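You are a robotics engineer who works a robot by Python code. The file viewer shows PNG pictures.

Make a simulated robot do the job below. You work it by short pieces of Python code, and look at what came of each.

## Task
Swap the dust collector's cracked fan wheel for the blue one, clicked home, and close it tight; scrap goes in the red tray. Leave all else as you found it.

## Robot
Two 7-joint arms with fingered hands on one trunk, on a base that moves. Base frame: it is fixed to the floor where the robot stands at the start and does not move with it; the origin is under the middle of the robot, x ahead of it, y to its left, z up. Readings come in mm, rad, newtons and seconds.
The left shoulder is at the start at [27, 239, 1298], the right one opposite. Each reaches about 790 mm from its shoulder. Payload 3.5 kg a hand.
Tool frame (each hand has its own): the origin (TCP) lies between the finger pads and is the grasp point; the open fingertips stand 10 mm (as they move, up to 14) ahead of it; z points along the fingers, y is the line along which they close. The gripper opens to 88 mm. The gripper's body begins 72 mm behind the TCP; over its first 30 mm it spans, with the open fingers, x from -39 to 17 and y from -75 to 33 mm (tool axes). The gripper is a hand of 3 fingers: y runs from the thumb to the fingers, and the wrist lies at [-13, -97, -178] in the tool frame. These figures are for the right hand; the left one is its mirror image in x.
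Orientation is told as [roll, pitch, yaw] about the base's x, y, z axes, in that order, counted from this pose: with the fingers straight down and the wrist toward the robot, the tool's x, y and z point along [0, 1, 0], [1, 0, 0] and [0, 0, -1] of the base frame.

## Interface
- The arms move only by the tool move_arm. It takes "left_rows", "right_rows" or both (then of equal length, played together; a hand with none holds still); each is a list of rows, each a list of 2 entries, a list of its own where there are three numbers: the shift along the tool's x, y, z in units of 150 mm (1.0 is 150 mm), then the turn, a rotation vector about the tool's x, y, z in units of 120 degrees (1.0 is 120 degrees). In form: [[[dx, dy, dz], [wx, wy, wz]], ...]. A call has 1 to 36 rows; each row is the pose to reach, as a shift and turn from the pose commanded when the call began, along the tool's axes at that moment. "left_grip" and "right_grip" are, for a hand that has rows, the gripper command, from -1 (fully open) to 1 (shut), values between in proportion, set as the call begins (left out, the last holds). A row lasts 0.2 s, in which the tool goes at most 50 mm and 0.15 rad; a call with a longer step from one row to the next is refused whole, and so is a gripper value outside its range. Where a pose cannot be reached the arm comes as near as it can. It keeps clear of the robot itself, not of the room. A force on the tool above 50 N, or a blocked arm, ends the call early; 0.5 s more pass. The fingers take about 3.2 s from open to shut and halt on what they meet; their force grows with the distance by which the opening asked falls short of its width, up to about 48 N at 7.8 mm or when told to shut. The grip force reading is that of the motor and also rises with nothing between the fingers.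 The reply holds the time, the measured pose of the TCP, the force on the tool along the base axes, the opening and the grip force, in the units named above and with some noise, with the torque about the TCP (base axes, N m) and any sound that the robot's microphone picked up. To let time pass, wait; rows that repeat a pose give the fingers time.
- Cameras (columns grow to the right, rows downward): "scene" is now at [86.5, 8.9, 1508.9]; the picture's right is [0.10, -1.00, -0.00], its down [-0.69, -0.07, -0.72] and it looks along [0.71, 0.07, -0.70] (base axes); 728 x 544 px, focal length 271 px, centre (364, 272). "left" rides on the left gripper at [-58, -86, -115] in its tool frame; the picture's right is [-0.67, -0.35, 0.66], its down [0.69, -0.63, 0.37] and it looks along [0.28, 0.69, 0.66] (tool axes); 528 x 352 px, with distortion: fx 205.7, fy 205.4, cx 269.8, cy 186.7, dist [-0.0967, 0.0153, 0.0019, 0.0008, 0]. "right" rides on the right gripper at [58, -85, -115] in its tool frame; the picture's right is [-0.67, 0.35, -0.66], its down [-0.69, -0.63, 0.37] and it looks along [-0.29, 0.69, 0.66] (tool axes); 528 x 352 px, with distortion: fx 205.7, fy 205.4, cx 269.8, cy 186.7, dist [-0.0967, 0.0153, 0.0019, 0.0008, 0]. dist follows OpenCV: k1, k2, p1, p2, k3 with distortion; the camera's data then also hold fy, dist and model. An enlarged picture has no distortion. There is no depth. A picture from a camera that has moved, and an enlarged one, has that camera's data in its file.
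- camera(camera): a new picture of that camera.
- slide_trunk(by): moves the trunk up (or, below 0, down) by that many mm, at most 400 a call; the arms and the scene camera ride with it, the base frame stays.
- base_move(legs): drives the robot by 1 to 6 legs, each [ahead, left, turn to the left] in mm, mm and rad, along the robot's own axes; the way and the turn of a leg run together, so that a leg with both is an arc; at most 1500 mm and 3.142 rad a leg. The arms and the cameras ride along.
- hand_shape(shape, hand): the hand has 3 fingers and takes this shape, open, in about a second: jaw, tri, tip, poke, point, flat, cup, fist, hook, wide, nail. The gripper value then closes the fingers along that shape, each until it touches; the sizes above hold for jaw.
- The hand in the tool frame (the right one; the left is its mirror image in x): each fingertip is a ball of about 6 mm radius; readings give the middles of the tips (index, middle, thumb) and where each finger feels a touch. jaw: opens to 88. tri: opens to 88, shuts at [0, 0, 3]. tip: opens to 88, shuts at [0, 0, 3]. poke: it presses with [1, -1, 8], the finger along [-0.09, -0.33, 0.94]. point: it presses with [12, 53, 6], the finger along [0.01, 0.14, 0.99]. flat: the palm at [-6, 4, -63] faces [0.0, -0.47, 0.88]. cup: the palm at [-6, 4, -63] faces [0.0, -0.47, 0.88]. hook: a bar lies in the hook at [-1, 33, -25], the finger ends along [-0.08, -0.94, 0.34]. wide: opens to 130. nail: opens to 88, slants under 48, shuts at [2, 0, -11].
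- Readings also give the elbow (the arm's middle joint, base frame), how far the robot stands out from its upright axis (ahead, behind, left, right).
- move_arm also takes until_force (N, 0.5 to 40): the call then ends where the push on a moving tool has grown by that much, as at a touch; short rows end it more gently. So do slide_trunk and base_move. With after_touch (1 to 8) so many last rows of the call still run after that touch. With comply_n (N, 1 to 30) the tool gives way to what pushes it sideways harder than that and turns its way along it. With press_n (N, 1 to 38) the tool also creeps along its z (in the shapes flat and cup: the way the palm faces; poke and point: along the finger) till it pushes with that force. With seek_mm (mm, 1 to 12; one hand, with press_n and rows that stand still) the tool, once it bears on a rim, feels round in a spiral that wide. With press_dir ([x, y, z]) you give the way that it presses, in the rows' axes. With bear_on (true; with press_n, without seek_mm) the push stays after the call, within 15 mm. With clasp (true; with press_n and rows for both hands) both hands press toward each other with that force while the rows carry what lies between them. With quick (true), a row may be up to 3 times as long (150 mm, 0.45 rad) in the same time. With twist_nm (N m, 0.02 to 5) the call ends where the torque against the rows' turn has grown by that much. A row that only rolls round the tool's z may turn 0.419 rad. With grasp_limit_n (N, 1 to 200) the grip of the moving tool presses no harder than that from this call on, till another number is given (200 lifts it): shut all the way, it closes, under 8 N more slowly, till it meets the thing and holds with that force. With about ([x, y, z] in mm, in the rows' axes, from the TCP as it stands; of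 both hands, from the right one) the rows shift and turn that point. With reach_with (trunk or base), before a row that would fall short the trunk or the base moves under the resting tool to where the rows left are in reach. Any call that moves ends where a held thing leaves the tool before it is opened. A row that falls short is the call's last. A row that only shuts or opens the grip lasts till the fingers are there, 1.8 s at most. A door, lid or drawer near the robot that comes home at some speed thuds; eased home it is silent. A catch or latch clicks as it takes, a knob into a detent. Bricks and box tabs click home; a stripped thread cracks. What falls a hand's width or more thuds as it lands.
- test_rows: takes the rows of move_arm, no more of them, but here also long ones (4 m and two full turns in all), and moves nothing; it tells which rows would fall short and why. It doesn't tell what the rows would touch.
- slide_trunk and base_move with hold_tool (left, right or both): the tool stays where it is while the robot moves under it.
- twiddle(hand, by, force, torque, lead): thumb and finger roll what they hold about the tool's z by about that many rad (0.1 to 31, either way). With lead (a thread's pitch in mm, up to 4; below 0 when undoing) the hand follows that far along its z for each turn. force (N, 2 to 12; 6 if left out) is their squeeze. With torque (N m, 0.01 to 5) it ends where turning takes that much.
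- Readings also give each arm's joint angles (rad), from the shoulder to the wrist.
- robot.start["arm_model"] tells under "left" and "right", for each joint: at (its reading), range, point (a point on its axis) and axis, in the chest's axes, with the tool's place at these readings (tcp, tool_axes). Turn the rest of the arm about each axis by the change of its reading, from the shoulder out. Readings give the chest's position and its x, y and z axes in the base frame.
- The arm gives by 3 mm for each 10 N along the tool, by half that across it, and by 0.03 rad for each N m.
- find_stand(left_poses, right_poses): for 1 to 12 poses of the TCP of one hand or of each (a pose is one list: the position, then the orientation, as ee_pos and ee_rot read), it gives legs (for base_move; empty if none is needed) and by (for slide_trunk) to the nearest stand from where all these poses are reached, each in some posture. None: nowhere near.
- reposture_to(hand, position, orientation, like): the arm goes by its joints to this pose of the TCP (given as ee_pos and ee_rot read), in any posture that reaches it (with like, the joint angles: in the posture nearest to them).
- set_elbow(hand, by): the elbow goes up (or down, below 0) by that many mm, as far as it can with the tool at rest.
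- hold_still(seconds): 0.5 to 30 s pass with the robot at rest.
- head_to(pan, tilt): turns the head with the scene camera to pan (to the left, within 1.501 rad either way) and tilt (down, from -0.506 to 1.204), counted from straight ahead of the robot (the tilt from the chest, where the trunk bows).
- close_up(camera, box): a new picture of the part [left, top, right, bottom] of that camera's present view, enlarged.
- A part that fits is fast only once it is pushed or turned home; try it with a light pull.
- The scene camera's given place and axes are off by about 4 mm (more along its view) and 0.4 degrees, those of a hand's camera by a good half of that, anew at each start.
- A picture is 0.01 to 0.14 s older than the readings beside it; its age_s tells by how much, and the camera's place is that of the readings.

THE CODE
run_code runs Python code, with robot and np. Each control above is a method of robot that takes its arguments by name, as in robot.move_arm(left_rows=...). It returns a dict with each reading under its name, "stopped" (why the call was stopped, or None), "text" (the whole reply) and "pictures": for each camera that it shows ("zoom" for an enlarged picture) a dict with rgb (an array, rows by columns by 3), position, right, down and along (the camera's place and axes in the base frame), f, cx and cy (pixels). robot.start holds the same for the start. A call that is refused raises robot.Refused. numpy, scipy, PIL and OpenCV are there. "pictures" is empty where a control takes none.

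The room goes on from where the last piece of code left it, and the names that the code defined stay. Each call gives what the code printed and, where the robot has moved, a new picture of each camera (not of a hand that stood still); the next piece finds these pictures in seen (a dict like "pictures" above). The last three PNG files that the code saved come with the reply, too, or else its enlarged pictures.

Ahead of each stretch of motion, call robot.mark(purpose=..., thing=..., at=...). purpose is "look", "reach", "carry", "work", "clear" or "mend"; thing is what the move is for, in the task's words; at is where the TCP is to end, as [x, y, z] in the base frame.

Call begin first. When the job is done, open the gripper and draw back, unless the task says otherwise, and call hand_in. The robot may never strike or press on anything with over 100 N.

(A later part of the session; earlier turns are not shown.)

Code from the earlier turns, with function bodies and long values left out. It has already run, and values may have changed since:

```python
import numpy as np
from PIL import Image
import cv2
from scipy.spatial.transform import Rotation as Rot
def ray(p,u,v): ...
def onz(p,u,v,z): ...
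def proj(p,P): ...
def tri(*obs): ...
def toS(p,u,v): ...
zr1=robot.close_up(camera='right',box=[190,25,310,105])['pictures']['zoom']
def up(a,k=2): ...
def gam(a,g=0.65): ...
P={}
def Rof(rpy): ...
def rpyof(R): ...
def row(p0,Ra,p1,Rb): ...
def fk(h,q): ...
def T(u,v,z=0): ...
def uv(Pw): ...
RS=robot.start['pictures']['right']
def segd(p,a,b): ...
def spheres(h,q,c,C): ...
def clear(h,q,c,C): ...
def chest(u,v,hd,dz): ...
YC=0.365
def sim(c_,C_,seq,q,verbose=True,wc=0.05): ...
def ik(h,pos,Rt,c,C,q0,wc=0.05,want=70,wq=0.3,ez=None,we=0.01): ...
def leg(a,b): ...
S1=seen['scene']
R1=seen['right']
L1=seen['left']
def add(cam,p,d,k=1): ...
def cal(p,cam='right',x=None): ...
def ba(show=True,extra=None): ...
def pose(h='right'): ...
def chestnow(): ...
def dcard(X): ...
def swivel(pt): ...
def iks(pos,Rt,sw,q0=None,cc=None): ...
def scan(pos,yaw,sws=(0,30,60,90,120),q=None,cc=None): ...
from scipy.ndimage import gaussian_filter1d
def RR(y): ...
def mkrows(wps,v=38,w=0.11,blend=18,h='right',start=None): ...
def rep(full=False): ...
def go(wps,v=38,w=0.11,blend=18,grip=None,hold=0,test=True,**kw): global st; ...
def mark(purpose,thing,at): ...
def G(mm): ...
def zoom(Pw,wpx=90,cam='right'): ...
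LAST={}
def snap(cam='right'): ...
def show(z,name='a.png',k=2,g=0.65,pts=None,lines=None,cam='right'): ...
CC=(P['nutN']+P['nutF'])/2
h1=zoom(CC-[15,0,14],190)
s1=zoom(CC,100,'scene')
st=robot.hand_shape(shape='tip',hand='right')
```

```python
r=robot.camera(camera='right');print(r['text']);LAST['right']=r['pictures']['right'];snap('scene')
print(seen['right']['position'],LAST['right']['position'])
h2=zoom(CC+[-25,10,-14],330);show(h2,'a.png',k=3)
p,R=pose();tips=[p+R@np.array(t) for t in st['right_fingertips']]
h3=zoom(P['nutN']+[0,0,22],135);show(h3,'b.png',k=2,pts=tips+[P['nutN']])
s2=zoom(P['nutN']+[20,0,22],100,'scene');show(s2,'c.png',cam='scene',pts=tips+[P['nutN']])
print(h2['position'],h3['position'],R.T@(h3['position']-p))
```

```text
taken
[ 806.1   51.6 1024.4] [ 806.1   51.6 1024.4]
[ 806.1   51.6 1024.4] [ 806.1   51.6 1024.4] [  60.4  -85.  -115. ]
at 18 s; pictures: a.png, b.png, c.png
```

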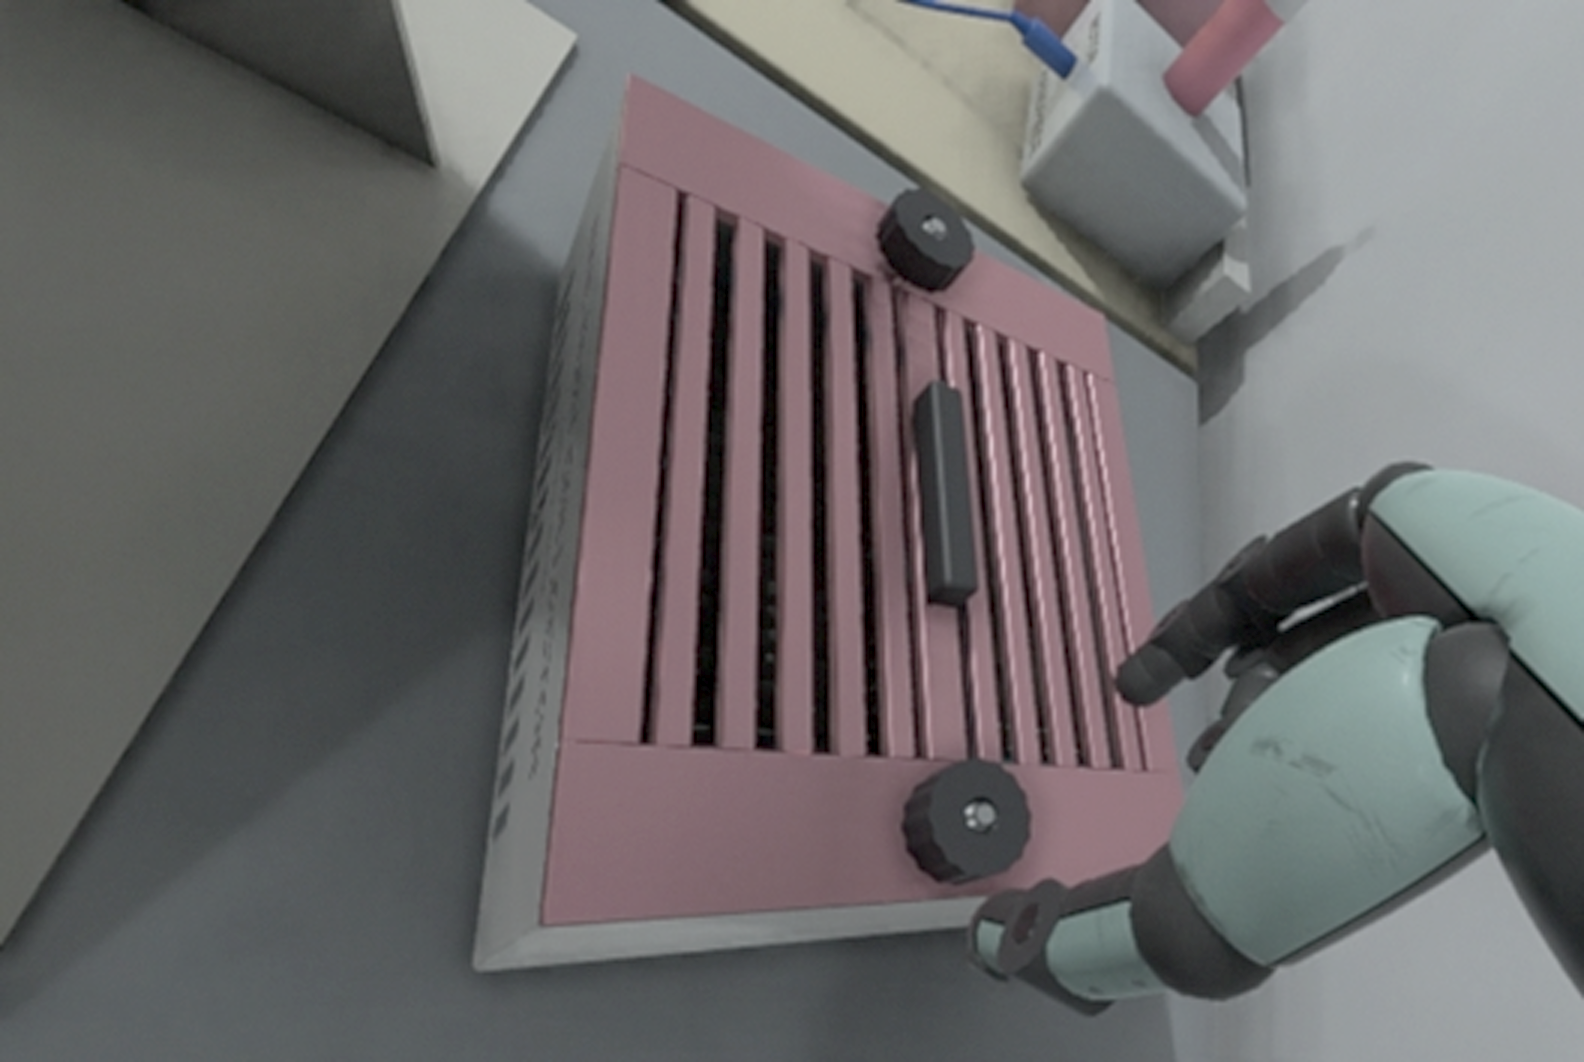

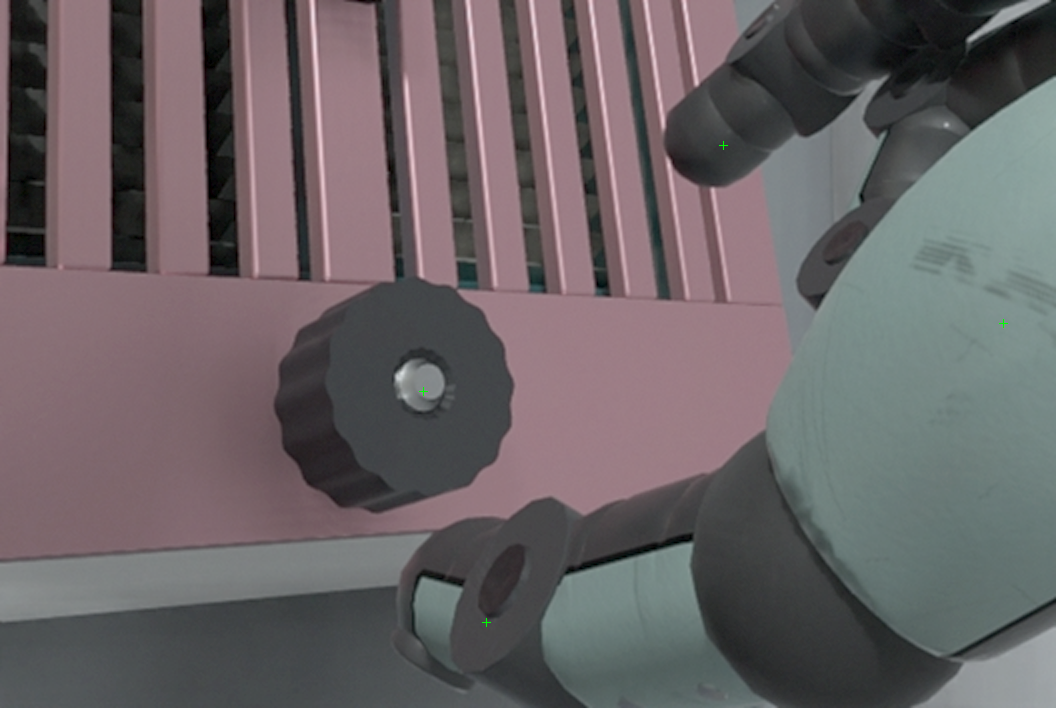

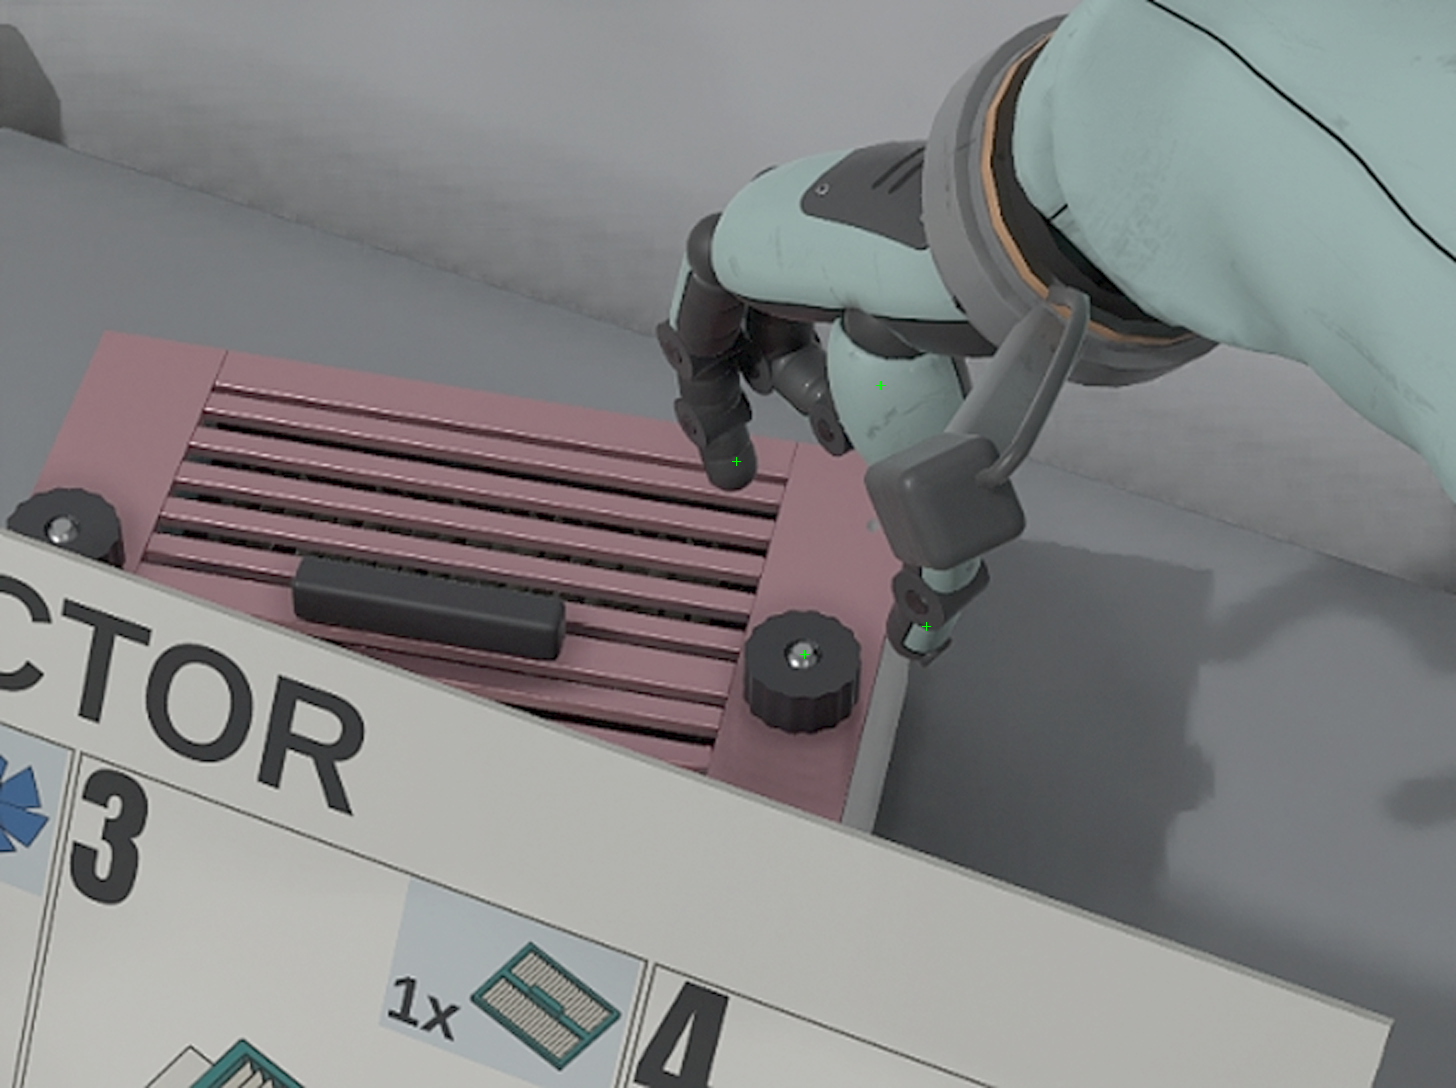

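```python
add('right',h2,{'nutF':(934,225),'cNL':(543,922),'cFL':(632,74),'cFR':(1104,315),'bNL':(474,968)},k=3)
add('right',h3,{'nutN':(424,383),'tip1':(714,138)},k=2)
add('scene',s2,{'tip1':(731,463),'cardN':(1389,1022)},k=2)
KNOWN={'tip1':tips[0]}
def extra(D):
    r=[]
    for k,v in KNOWN.items(): r+=list((D[k]-v)/0.7)
    zs=np.array([D[k][2] for k in('cNL','cNR','cFL','cFR')]);r+=list((zs-zs.mean())/0.1)
    r.append((D['nutN'][2]-D['nutF'][2])/0.1)
    return r
ba(extra=extra)
def frame():
    global CC,CX,CY,YC
    CC=np.mean([P[k] for k in('cNL','cNR','cFL','cFR')],0)
    d=P['cFL']+P['cFR']-P['cNL']-P['cNR'];e=P['cFL']+P['cNL']-P['cFR']-P['cNR'];n=P['nutF']-P['nutN']
    print('size',np.linalg.norm(d)/2,np.linalg.norm(e)/2,np.linalg.norm(n),'yaws',np.arctan2(d[1],d[0]),np.arctan2(-e[0],e[1]),np.arctan2(n[1],n[0]),CC,(P['nutN']+P['nutF'])/2)
    YC=np.arctan2(d[1],d[0]);CX=np.array([np.cos(YC),np.sin(YC),0]);CY=np.array([-np.sin(YC),np.cos(YC),0])
frame()
def circ(c,r,n=48): return [np.array(c)+r*np.array([np.cos(a),np.sin(a),0]) for a in np.linspace(0,2*np.pi,n)]
show(h3,'a.png',lines=[circ(P['nutN'],13),circ(P['nutN']-[0,0,12],13),circ(P['nutN'],3)])
```

```text
bNL [832.8  33.2 784.8] sd [0.8 0.8 1.5] res [1.  0.9 0.3 0.7 0.4]
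bNR [ 884.8 -103.6  785.2] sd [1.3 1.1 1.9] res [1.5 0.6 0.7]
cFL [1013.7  103.   859.4] sd [1.1 0.8 1.2] res [0.7 1.  0.4 0.6 0.2]
cFR [1067.4  -34.5  859.4] sd [1.  0.8 1.2] res [0.6 1.  1.8 0.8 0.7 0.1]
cNL [832.4  32.8 859.4] sd [0.8 0.7 1.2] res [0.4 0.8 1.2 0.5 0.3]
cNR [ 886.1 -105.2  859.4] sd [0.8 0.8 1.2] res [0.5 0.3 0.  0.7 0.2 0.6]
cardF [1096.9  187.9 1047.5] sd [2.4 1.2 1.6] res [0.2 0.6 0.3]
cardN [ 686.   118.9 1045.9] sd [1.1 0.8 1.2] res [1.1 0.2 0.2 0.4]
hub [621.2 -77.1 808.1] sd [1.8 0.9 2.1] res [0.6 0.2 0.2]
nutF [1026.    29.7  872. ] sd [1.1 0.8 1.2] res [0.5 0.3 0.5 0.5 0.2 0.1]
nutN [872.4 -30.5 872. ] sd [0.7 0.8 1.2] res [0.7 0.5 0.4 0.3 0.2 0.3 0.1]
tip1 [897.6 -40.2 906.5] sd [0.6 0.6 0.7] res [0.1 0.8]
{'scene': array([ 0.9,  0.1,  5.2, -1.1, -5.4,  4.7]), 'left': array([ 0.6, -4.3,  0.2,  5.3,  1.9,  2.9]), 'right': array([ 1.5,  2.4,  0.4, -1.2,  0.6, -0.3])} [0.7 0.7 1.2 1.  1.2 1.3]
size 194.55851415613628 147.9131689235528 164.96531654884993 yaws 0.37052997288281636 0.37142834872171115 0.374040484763296 [949.9  -1.  859.4] [949.2  -0.4 872. ]
at 18 s; pictures: a.png
```

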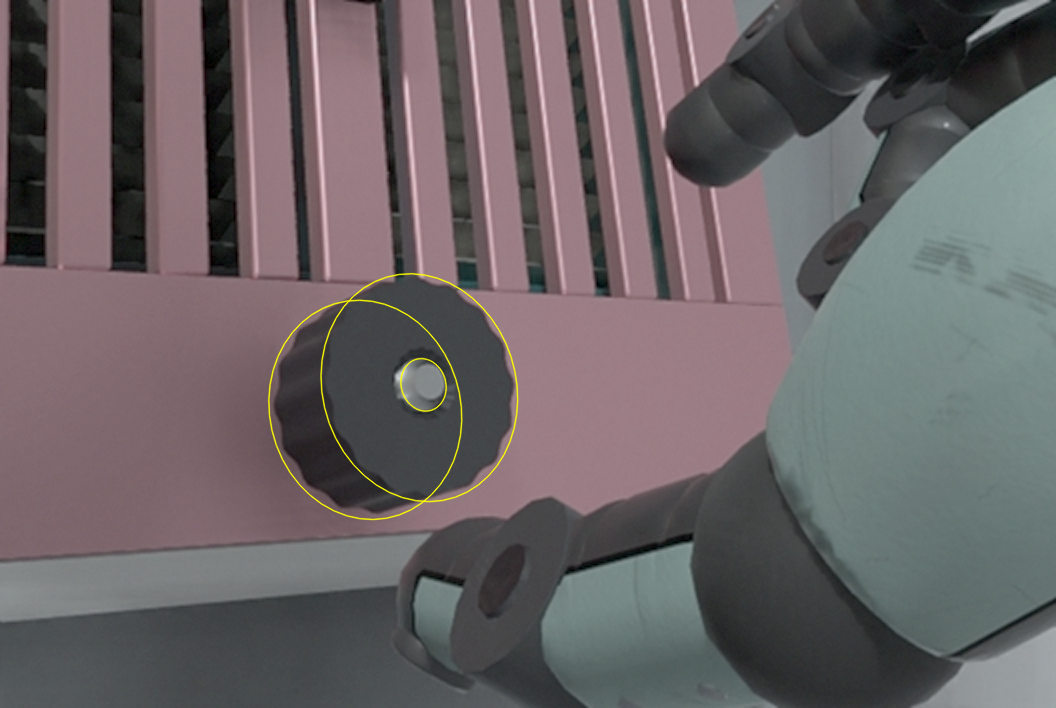

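```python
NZ=869.8
tN=np.r_[P['nutN'][:2],NZ]
mark('reach','near thumb nut',tN)
st=robot.set_elbow(hand='right',by=110);rep()
go([(tN+[0,0,15],-0.3),(tN,-0.3)],v=12,blend=5,hold=1,until_force=6)
```

```text
t 19.1 stop None pos [871.3 -30.  909.8] uv [488.4 360.7 909.8] rot [-0.001, 0.004, -0.305] F [-0.3, -0.2, -0.1] T [-0.04, 0.0, -0.01] gap 46.8 gf 0.0
   q [-0.07, 1.17, -0.21, 1.64, 1.09, -0.84, 0.67] sw 84 elbow [ 127.9  254.1 1169.5] clear [ 66.1 131.2] 21 chest z 1296.1 tips [[0.0, 30.2, 2.4], [-8.1, -3.5, -40.2], [-0.3, -30.0, 2.6]]
t 21.2 stop None pos [874.1 -31.2 869.5] uv [491.  362.3 869.5] rot [0.0, 0.004, -0.303] F [0.4, -0.3, 0.5] T [-0.03, 0.02, -0.02] gap 46.8 gf 0.1
   q [-0.03, 1.08, -0.26, 1.53, 1.03, -0.77, 0.59] sw 82 elbow [ 139.7  245.9 1148.5] clear [ 82.6 129.9] 21 chest z 1296.0 tips [[0.0, 30.2, 2.4], [-8.1, -3.5, -40.2], [-0.3, -30.0, 2.6]]
   > right joints allow a turn about the tool's z of: [2.618, -0.175]
at 21 s; pictures: scene, right
```

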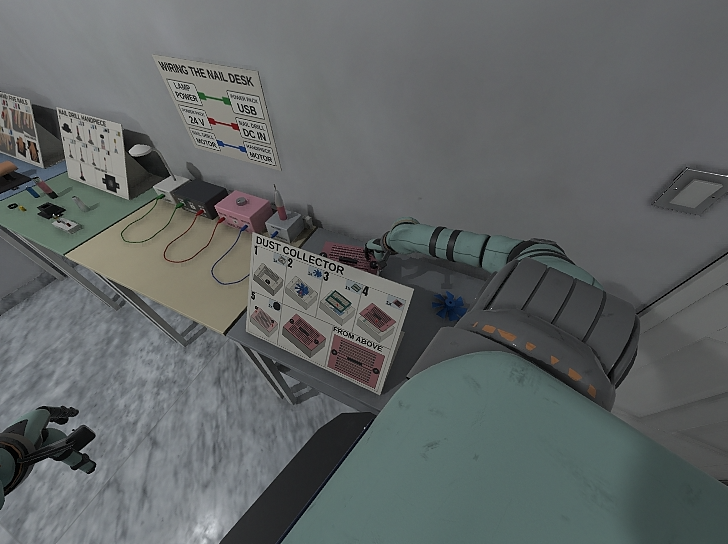

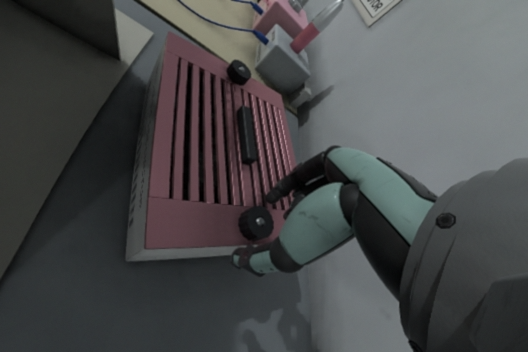

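```python
def look(Pw=None,w=135,name='a.png',lines=None,pts=None,scene=False,k=2,g=0.65):
    snap();p,R=pose();tp=[p+R@np.array(t) for t in st['right_fingertips']]
    z=zoom(p if Pw is None else Pw,w);show(z,name,k=k,g=g,pts=[tp[0],tp[2]]+([] if pts is None else list(pts)),lines=lines)
    if scene:
        snap('scene');global zs;zs=zoom(p if Pw is None else Pw,90,'scene');show(zs,'s.png',cam='scene',k=2,g=g,lines=lines)
    return z
h4=look(lines=[circ(P['nutN'],12.5)],scene=True)
p0,Ra=pose()
print(robot.test_rows(right_rows=[row(p0,Ra,p0,Rof([0,0,y])) for y in np.arange(-0.2,1.2,0.1)])['text'])
```

```text
every row is in reach
right fingertips at the last pose, as now bent (base frame): [[885.0, -5.0, 866.0], [878.0, -38.0, 909.0], [858.0, -58.0, 866.0]]
at 21 s; pictures: scene, a.png, s.png
```

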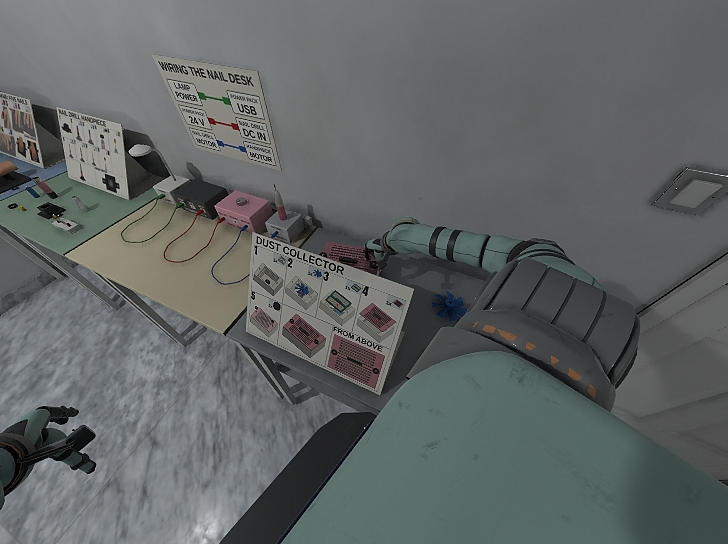

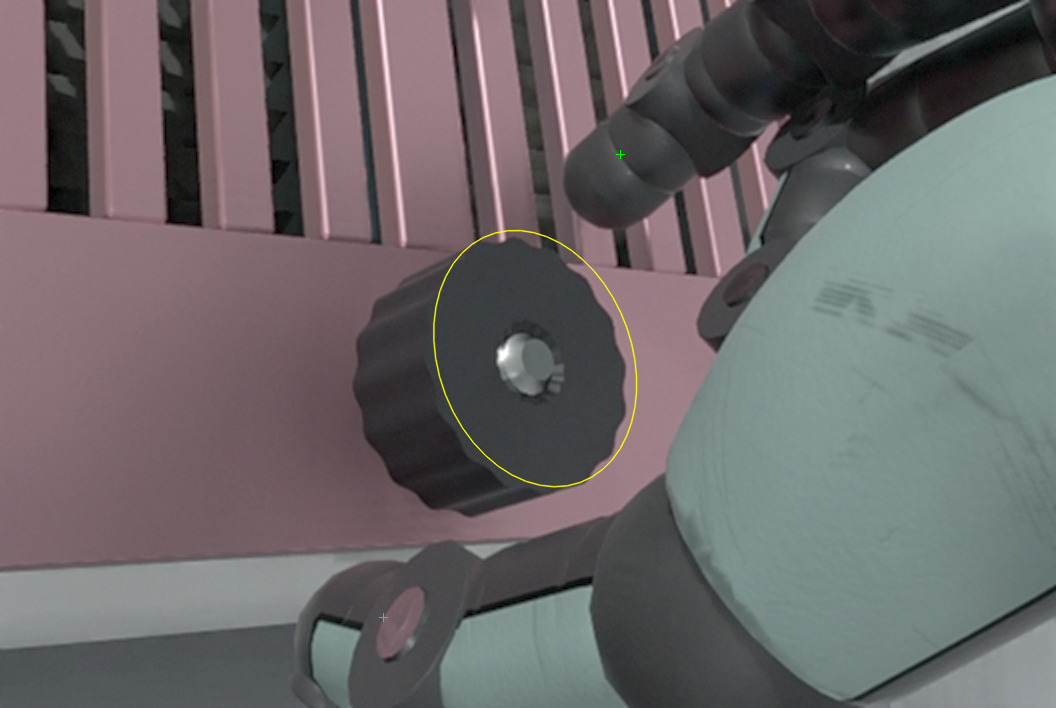

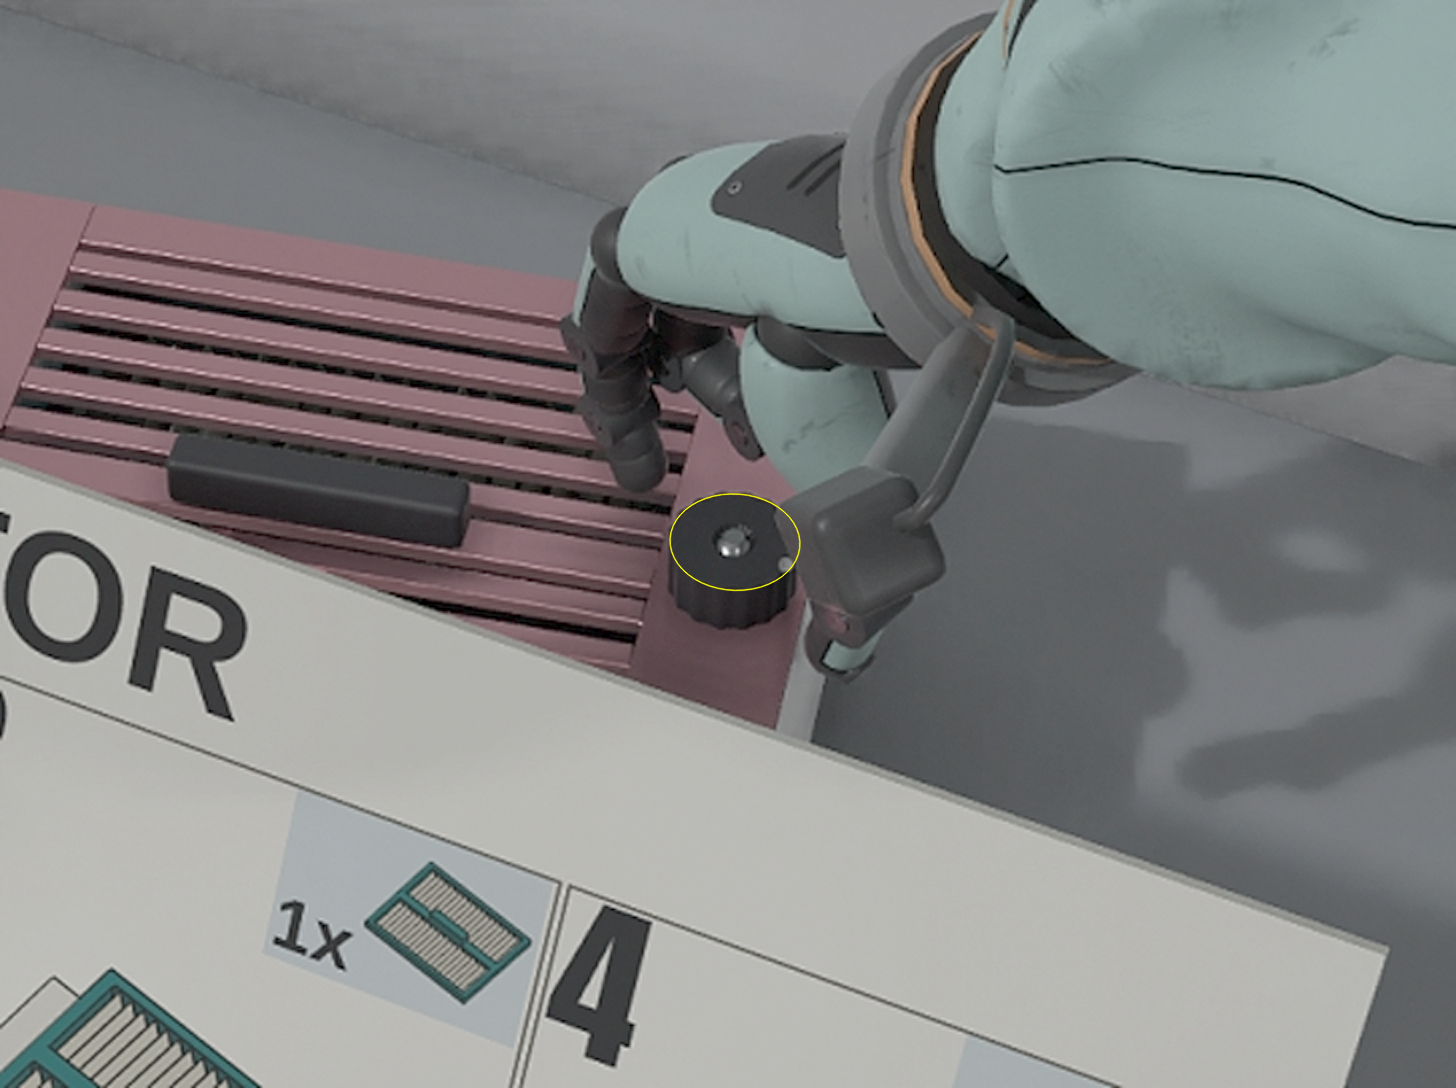

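```python
def camtool(z,p,rpy):
    R=Rof(rpy);M=np.stack([z['right'],z['down'],z['along']],1)
    return R.T@(z['position']-np.array(p)),R.T@M
D=[(RS,[383.8,-191.6,1037.1],[0.001,0.001,0.001]),(zr1,[384.0,-192.1,1036.8],[-0.001,0.001,0.001]),(R1,[896.4,288.9,1036.5],[-0.003,0.001,-0.133]),(h1,[798.9,19.3,1072.2],[0.0035,-0.004,-0.297]),(h3,[868.8,-31.3,909.1],[0,0.004,-0.303]),(h4,st['right_ee_pos'],st['right_ee_rot']),(seen['right'],st['right_ee_pos'],st['right_ee_rot'])]
if 'right' in st['pictures']: D.append((st['pictures']['right'],st['right_ee_pos'],st['right_ee_rot']))
M0=camtool(*D[0])[1]
for d in D:
    o,M=camtool(*d);print(d[0]['position'],o,Rot.from_matrix(M0.T@M).as_rotvec()*1000,d[0]['f'],d[0]['cx'],d[0]['cy'])
for z,(u,v) in ((h3,(714,138)),(h4,(613,179))):
    print(((u+.5)/2-.5-z['cx'])/z['f'],((v+.5)/2-.5-z['cy'])/z['f'])
```

```text
[ 299.5 -130.7 1151.8] [  61.1  -84.4 -114.6] [-0.  0.  0.] 205.7 269.8 186.7
[ 299.5 -130.7 1151.8] [  61.4  -84.6 -115. ] [ 0.7 -1.3  1.4] 783.9 347.5 671.9
[ 820.9  359.6 1151.4] [  59.7  -84.3 -115. ] [ 0.6 -2.2  1.7] 205.7 269.8 186.7
[ 733.7   99.8 1186.9] [  58.3  -85.4 -114.8] [-1.3 -0.9 -1.1] 535.6 439.8 175.5
[ 806.1   51.6 1024.4] [  60.4  -85.  -115. ] [ 1.2 -0.9  0.4] 781.5 347.9 26.9
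[808.1  51.6 984.7] [  59.3  -88.2 -114.8] [ 1.3 -0.9  0.6] 785.5 297.7 47.4
[808.1  51.6 984.7] [  59.3  -88.2 -114.8] [ 1.3 -0.9  0.6] 205.7 269.8 186.7
0.011324376199616152 0.05355086372360845
0.010884786760025475 0.05327816677275621
at 21 s; pictures: none, as the robot has not moved
```

```python
def rest(s): print(s['time'],s['right_ee_pos'],s['right_ee_rot'],s['left_ee_pos'],s['robot x, y, heading'],s['chest position'])
rest(st)
st=robot.hold_still(seconds=0.5);rest(st)
z=snap();print(z['position'],camtool(z,st['right_ee_pos'],st['right_ee_rot'])[0],snap('left')['position'],L1['position'])
print(S1['position'],s1['position'],s2['position'],zs['position'],snap('scene')['position'])
```

```text
21.2 [874.1, -31.2, 869.5] [0.0, 0.004, -0.303] [976.3, 637.0, 1025.7] [540.0, 530.0, -0.131] [519.7, 531.2, 1296.0]
21.7 [874.0, -31.3, 869.5] [0.0, 0.004, -0.303] [976.3, 637.0, 1025.7] [540.0, 530.0, -0.131] [519.7, 531.2, 1296.0]
[808.   51.5 984.7] [  59.3  -88.2 -114.8] [ 884.8  590.6 1140.4] [ 885.3  591.3 1140.8]
[ 588.2  464.6 1500.7] [ 587.2  462.7 1500.3] [ 587.6  462.8 1500.1] [ 587.5  462.5 1501.2] [ 587.5  462.5 1501.2]
at 22 s; pictures: scene
```

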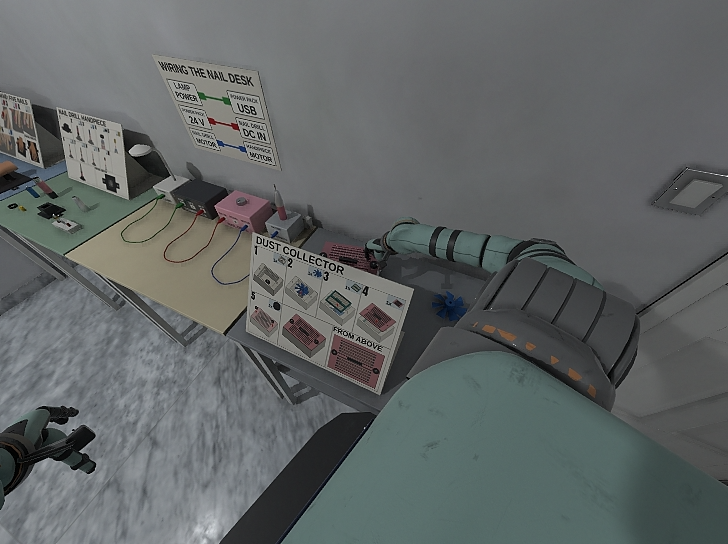

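```python
MT=Rot.from_matrix([camtool(*d)[1] for d in D[:6]]).mean().as_matrix();OT=np.array([58,-85.4,-115.])
print(MT.T.round(3).tolist())
def toolof(z):
    M=np.stack([z['right'],z['down'],z['along']],1);R=Rot.from_matrix(M@MT.T).as_matrix()
    return z['position']-R@OT,R
def pose(h='right'):
    return toolof(snap())
for d in D[:6]: print(toolof(d[0])[0],rpyof(toolof(d[0])[1]).round(4).tolist(),toolof(d[0])[0]-d[1])
p,R=toolof(h3);KNOWN['tip1']=p+R@np.array([0,30.2,2.4])
p,R=toolof(h4);KNOWN['tip2']=p+R@np.array([0,30.2,2.4])
add('right',h4,{'nutN':(530,361),'tip2':(613,179)},k=2);add('scene',zs,{'tip2':(640,465)},k=2)
ba(extra=extra);frame()
h5=zoom(CC+[-25,10,-14],360);show(h5,'a.png',k=3,pts=[P[k] for k in ('cNL','cFL','cFR','nutF','nutN','bNL')])
```

```text
[[-0.67, 0.349, -0.655], [-0.686, -0.63, 0.365], [-0.285, 0.694, 0.661]]
[ 384.9 -188.7 1036.7] [-0.0001, 0.0007, 0.0007] [ 1.1  2.9 -0.4]
[ 384.9 -188.7 1036.7] [-0.0001, 0.0007, 0.0007] [ 0.9  3.4 -0.1]
[ 897.7  290.6 1036.4] [-0.0013, 0.0013, -0.1332] [ 1.3  1.7 -0.1]
[ 798.7   19.4 1072. ] [0.0017, -0.0025, -0.2971] [-0.2  0.1 -0.2]
[870.  -29.1 909.1] [0.0001, 0.0034, -0.3025] [1.2 2.2 0. ]
[872.  -29.1 869.4] [0.0003, 0.0033, -0.3025] [-2.1  2.1 -0.1]
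bNL [833.8  34.6 783.6] sd [0.8 0.7 1.3] res [1.3 1.  0.4 0.8 0.4]
bNR [ 885.6 -102.6  784.1] sd [1.3 1.1 1.8] res [1.4 0.6 0.6]
cFL [1015.3  104.5  858.5] sd [1.  0.8 1.1] res [0.8 0.8 0.6 0.8 0.4]
cFR [1068.8  -33.5  858.5] sd [1.  0.8 1.1] res [0.4 0.8 1.9 0.9 0.7 0.2]
cNL [833.5  34.2 858.4] sd [0.7 0.7 1.1] res [0.8 0.9 1.4 0.5 0.4]
cNR [ 887.  -104.2  858.5] sd [0.7 0.8 1.1] res [0.2 0.4 0.  1.  0.2 0.8]
cardF [1097.8  189.5 1046.9] sd [2.4 1.2 1.5] res [0.1 0.4 0.2]
cardN [ 686.3  120.2 1045.2] sd [1.1 0.8 1.1] res [1.5 0.3 0.2 0.4]
hub [621.  -75.7 807.9] sd [1.8 0.8 2. ] res [1.  0.3 0.2]
nutF [1027.6   30.9  870.9] sd [1.  0.7 1.1] res [0.8 0.1 0.6 0.7 0.3 0.4]
nutN [873.3 -29.3 870.9] sd [0.7 0.7 1.1] res [0.9 0.6 0.5 0.3 0.2 0.5 0.6 0.5]
tip1 [898.4 -38.5 906.6] sd [0.6 0.6 0.6] res [0.2 0.5]
tip2 [900.5 -38.4 866.9] sd [0.6 0.6 0.6] res [0.2 1.2]
{'scene': array([ 0. ,  1.9,  4.4,  0.2, -5.9,  4.3]), 'left': array([ 0.3, -3.4,  0.9,  4.9,  1.4,  2.6]), 'right': array([ 0.5,  0.8,  0.5, -2.4,  0.2, -0.1])} [0.6 0.5 1.2 0.9 1.1 1.3]
size 195.02300357813516 148.15712434174287 165.62417931248496 yaws 0.3700002675783154 0.3698274377108143 0.37218425305720204 [951.1   0.2 858.4] [950.5   0.8 870.9]
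at 22 s; pictures: a.png
```

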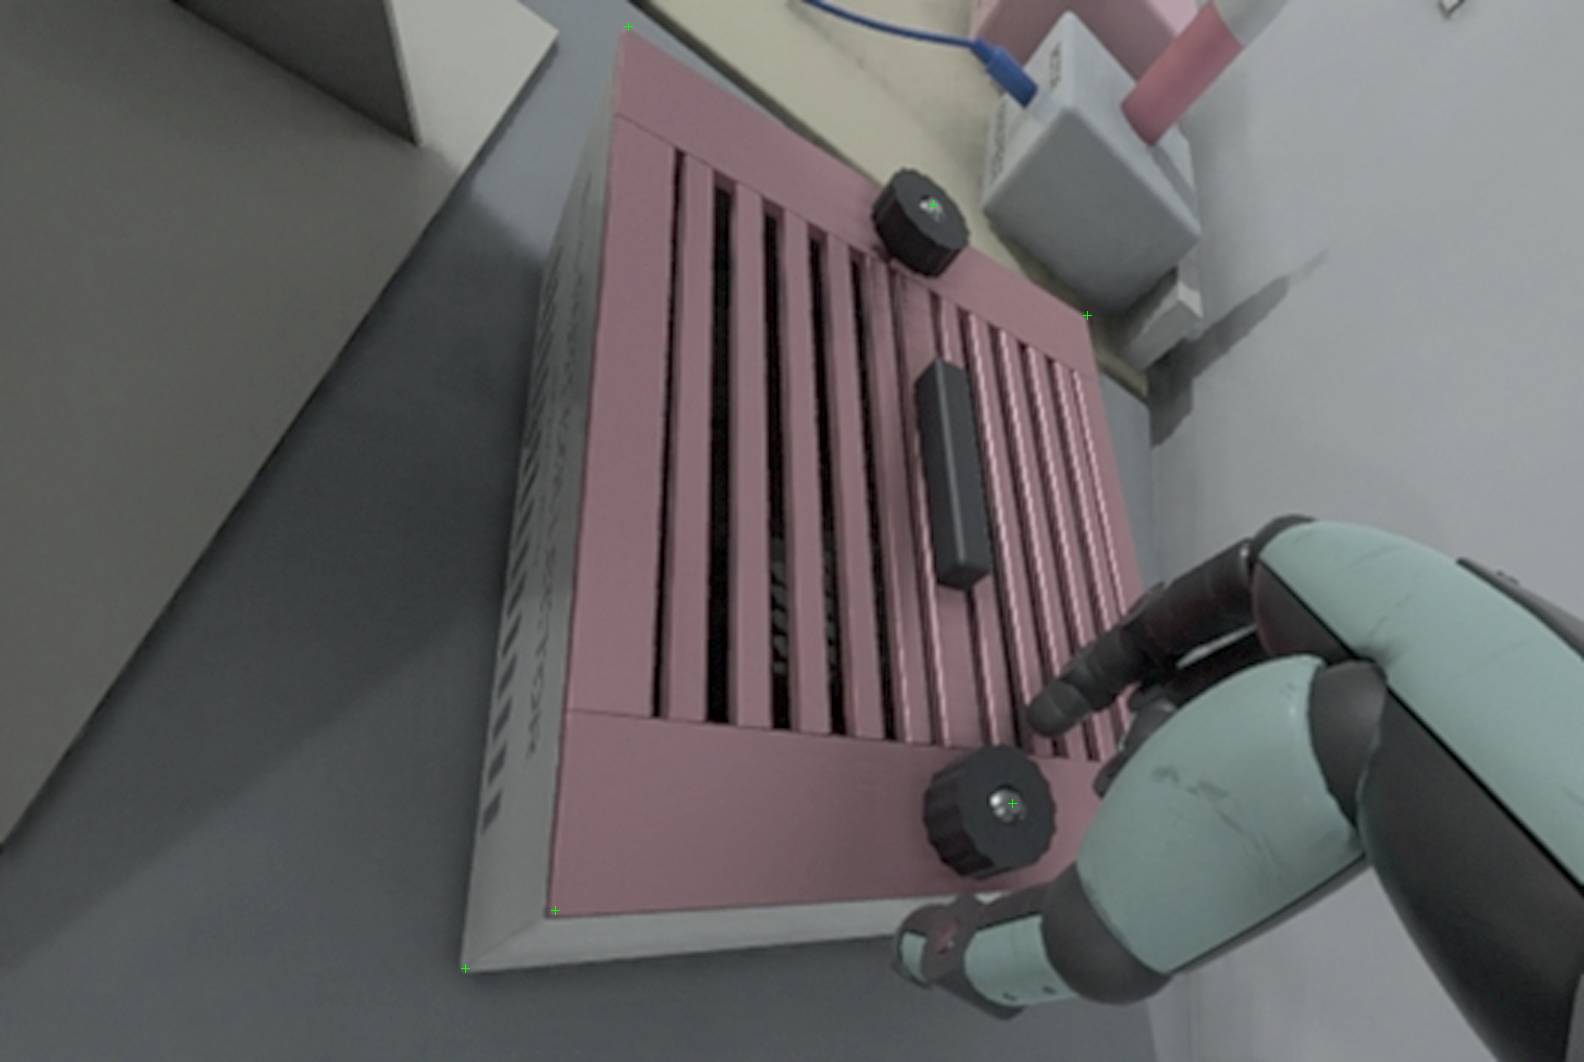

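```python
add('right',h5,{'nutF':(931,207),'cNL':(552,914),'cFL':(628,27),'cFR':(1086,316),'bNL':(461,971)},k=3)
ba(show=False,extra=extra);frame();print(P['nutN'])
tN=np.r_[P['nutN'][:2],P['nutN'][2]-1.8]
mark('work','near thumb nut',tN)
go([(tN,-0.3)],grip=G(31),hold=2)
st=robot.twiddle(hand='right',by=-6.28,force=10,lead=-1.0);rep()
h6=look(lines=[circ(P['nutN'],12.5)],scene=True)
```

```text
{'scene': array([-0. ,  1.8,  4.3, -0.1, -5.9,  4.4]), 'left': array([ 0.4, -3.3,  0.8,  4.8,  1.5,  2.8]), 'right': array([ 0.6,  0.7,  0.3, -3.1, -0.3, -0.2])} [0.5 0.5 1.1 0.8 1.  1.2]
size 195.28658301792998 148.24902809382863 165.57674661677635 yaws 0.36964059675037114 0.3692567111975274 0.37356452603910467 [951.2   0.3 858.1] [950.6   0.7 870.4]
[873.6 -29.5 870.4]
t 22.8 stop None pos [874.1 -30.1 869.6] uv [491.2 361.2 869.6] rot [-0.005, -0.002, -0.295] F [0.1, -0.2, 0.1] T [0.02, -0.02, -0.05] gap 26.7 gf 0.1
   q [-0.03, 1.08, -0.26, 1.53, 1.02, -0.76, 0.58] sw 82 elbow [ 140.2  245.3 1145.4] clear [ 82.6 130.4] 21 chest z 1296.0 tips [[0.8, 15.6, 1.5], [-7.9, -2.9, -40.8], [1.6, -16.7, 1.2]]
   > left_mean force: [-0.05, 0.18, 0.15]
   > right_mean force: [-0.63, 0.05, 0.14]
   > right_touch: [[1.2, 11.6, 2.1], -, [-0.2, -13.0, 2.7]]
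   > right joints allow a turn about the tool's z of: [2.618, -0.175]
t 85.7 stop the arm was blocked (forearm on something outside); the commanded pose is now the measured one pos [872.8 -30.4 873.3] uv [489.8 361.3 873.3] rot [0.018, 0.013, -2.447] F [-1.4, -1.0, -0.5] T [-0.02, 0.01, -0.01] gap 17.0 gf 10.1
   q [0.59, 0.16, 0.73, 1.1, -0.11, -2.14, 2.43] sw -14 elbow [ 367.9   91.1 1058.4] clear [-26.1 128.3] 12 chest z 1294.8 tips [[-0.4, 16.2, 4.3], [-6.6, -2.6, -48.7], [1.4, -15.3, 1.6]]
   > right_touch: [[0.3, 12.4, 3.8], -, [0.4, -11.7, 2.6]]
   > the right forearm leant on something, up to 49 N
   > hardest press of base, trunk or arm so far: 46 N
   > stops so far: 1
   > fingers rolled: -6.109
   > strokes: 6
at 86 s; hardest press of base, trunk or arm so far: 46 N; pictures: scene, right, a.png, s.png
```

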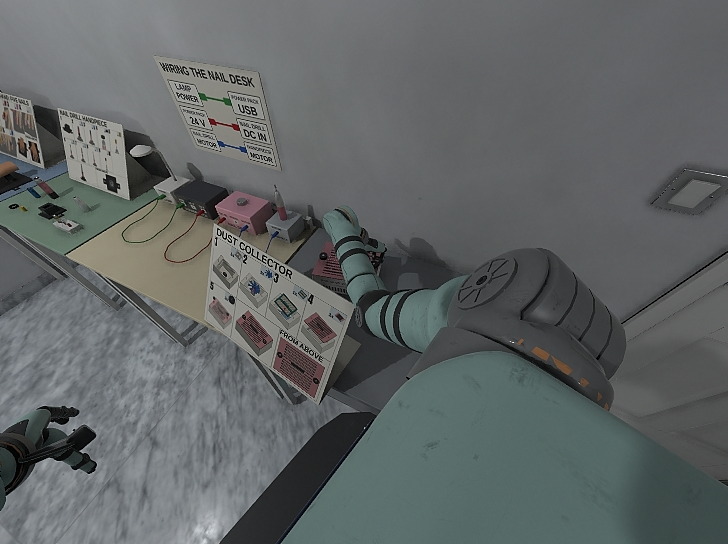

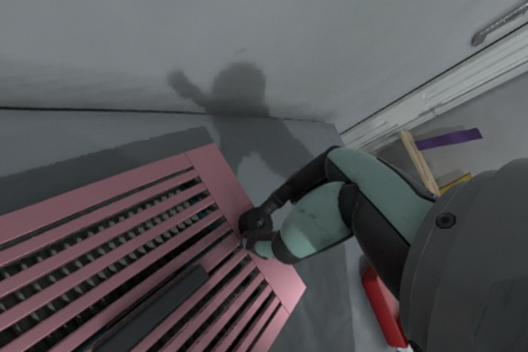

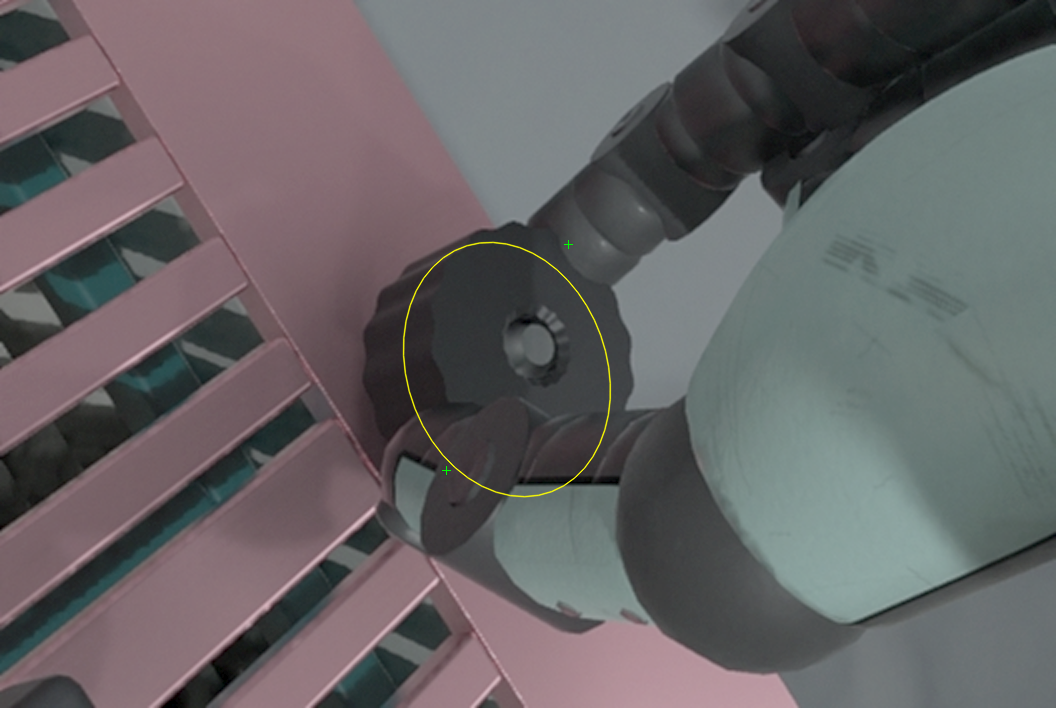

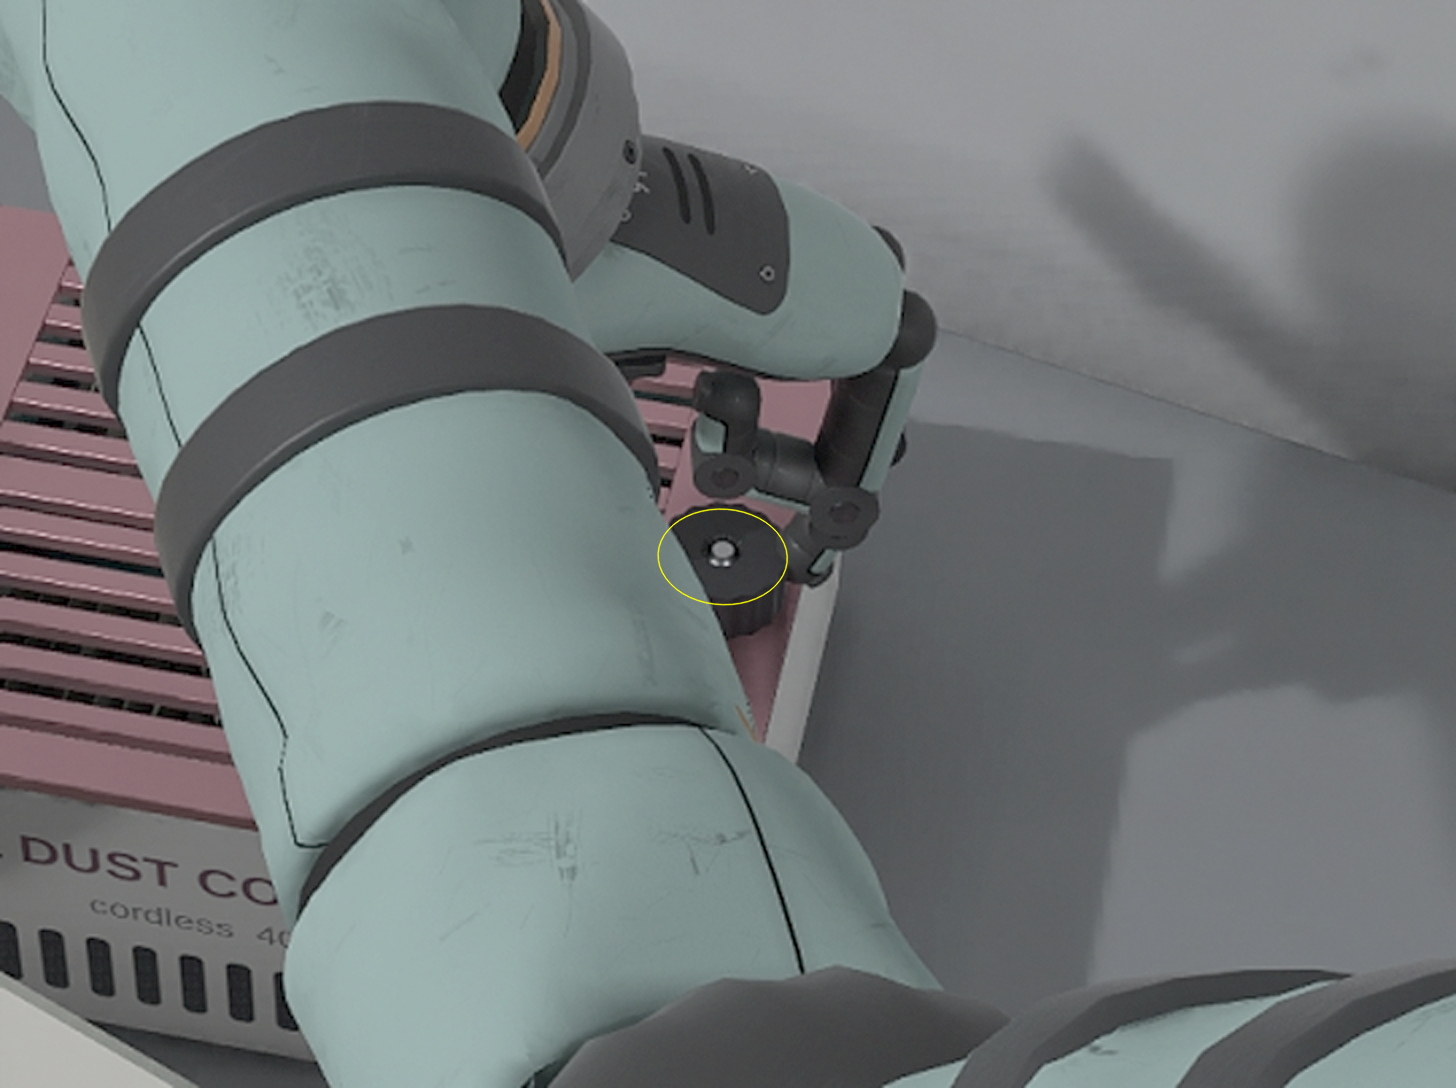

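```python
print(st['text'])
S3=snap('scene');L3=snap('left')
m1=robot.close_up(camera='scene',box=[170,205,440,415])['pictures']['zoom'];show(m1,'a.png',cam='scene',pts=[P['cardN'],P['cardF']])
m2=robot.close_up(camera='left',box=[378,0,528,130])['pictures']['zoom'];show(m2,'b.png',cam='left')
m3=robot.close_up(camera='scene',box=[290,280,410,410])['pictures']['zoom'];show(m3,'c.png',cam='scene')
```

```text
time: 85.7
left_ee_pos: [976.8, 640.5, 1025.2]
left_ee_rot: [-0.001, 0.002, -0.132]
left_contact_force: [0.5, -1.0, 0.0]
left_wrist_torque: [-0.01, 0.07, -0.02]
left_finger_gap: 87.7
left_gripper_force: 0.0
left_shape: jaw
left_fingertips: [[-4.3, 49.1, 2.0], [7.8, 50.5, 2.8], [-0.8, -49.5, 1.6]]
left_joint angles: [0.569, 0.773, -0.681, 2.22, 1.105, -1.995, 1.707]
left_elbow: [787.3, 922.8, 1119.2]
right_ee_pos: [873.0, -30.8, 872.8]
right_ee_rot: [0.018, 0.013, -2.447]
right_contact_force: [-1.4, -1.0, -0.5]
right_wrist_torque: [-0.02, 0.01, -0.01]
right_finger_gap: 17.0
right_gripper_force: 10.1
right_shape: tip
right_fingertips: [[-0.4, 16.2, 4.3], [-6.6, -2.6, -48.7], [1.4, -15.3, 1.6]]
right_touch: [[0.3, 12.4, 3.8], -, [0.4, -11.7, 2.6]]
right_joint angles: [0.59, 0.155, 0.733, 1.105, -0.106, -2.138, 2.433]
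right_elbow: [707.9, 215.9, 1058.4]
the right forearm leant on something, up to 49 N
trunk travel left (down, up): [-370.0, 85.0]
robot x, y, heading: [540.0, 530.0, -0.131]
stands out: [532.0, 253.0, 496.0, 547.0]
chest position: [518.8, 534.6, 1294.8]
chest axes: [[0.9909, -0.1329, -0.0207], [0.1329, 0.9911, -0.0012], [0.0207, -0.0016, 0.9998]]
head pan, tilt: [-0.848, 0.852]
hardest press of base, trunk or arm so far: 46 N
stops so far: 1
stopped: the arm was blocked (forearm on something outside); the commanded pose is now the measured one
fingers rolled: -6.109
strokes: 6
at 86 s; hardest press of base, trunk or arm so far: 46 N; pictures: a.png, b.png, c.png
```

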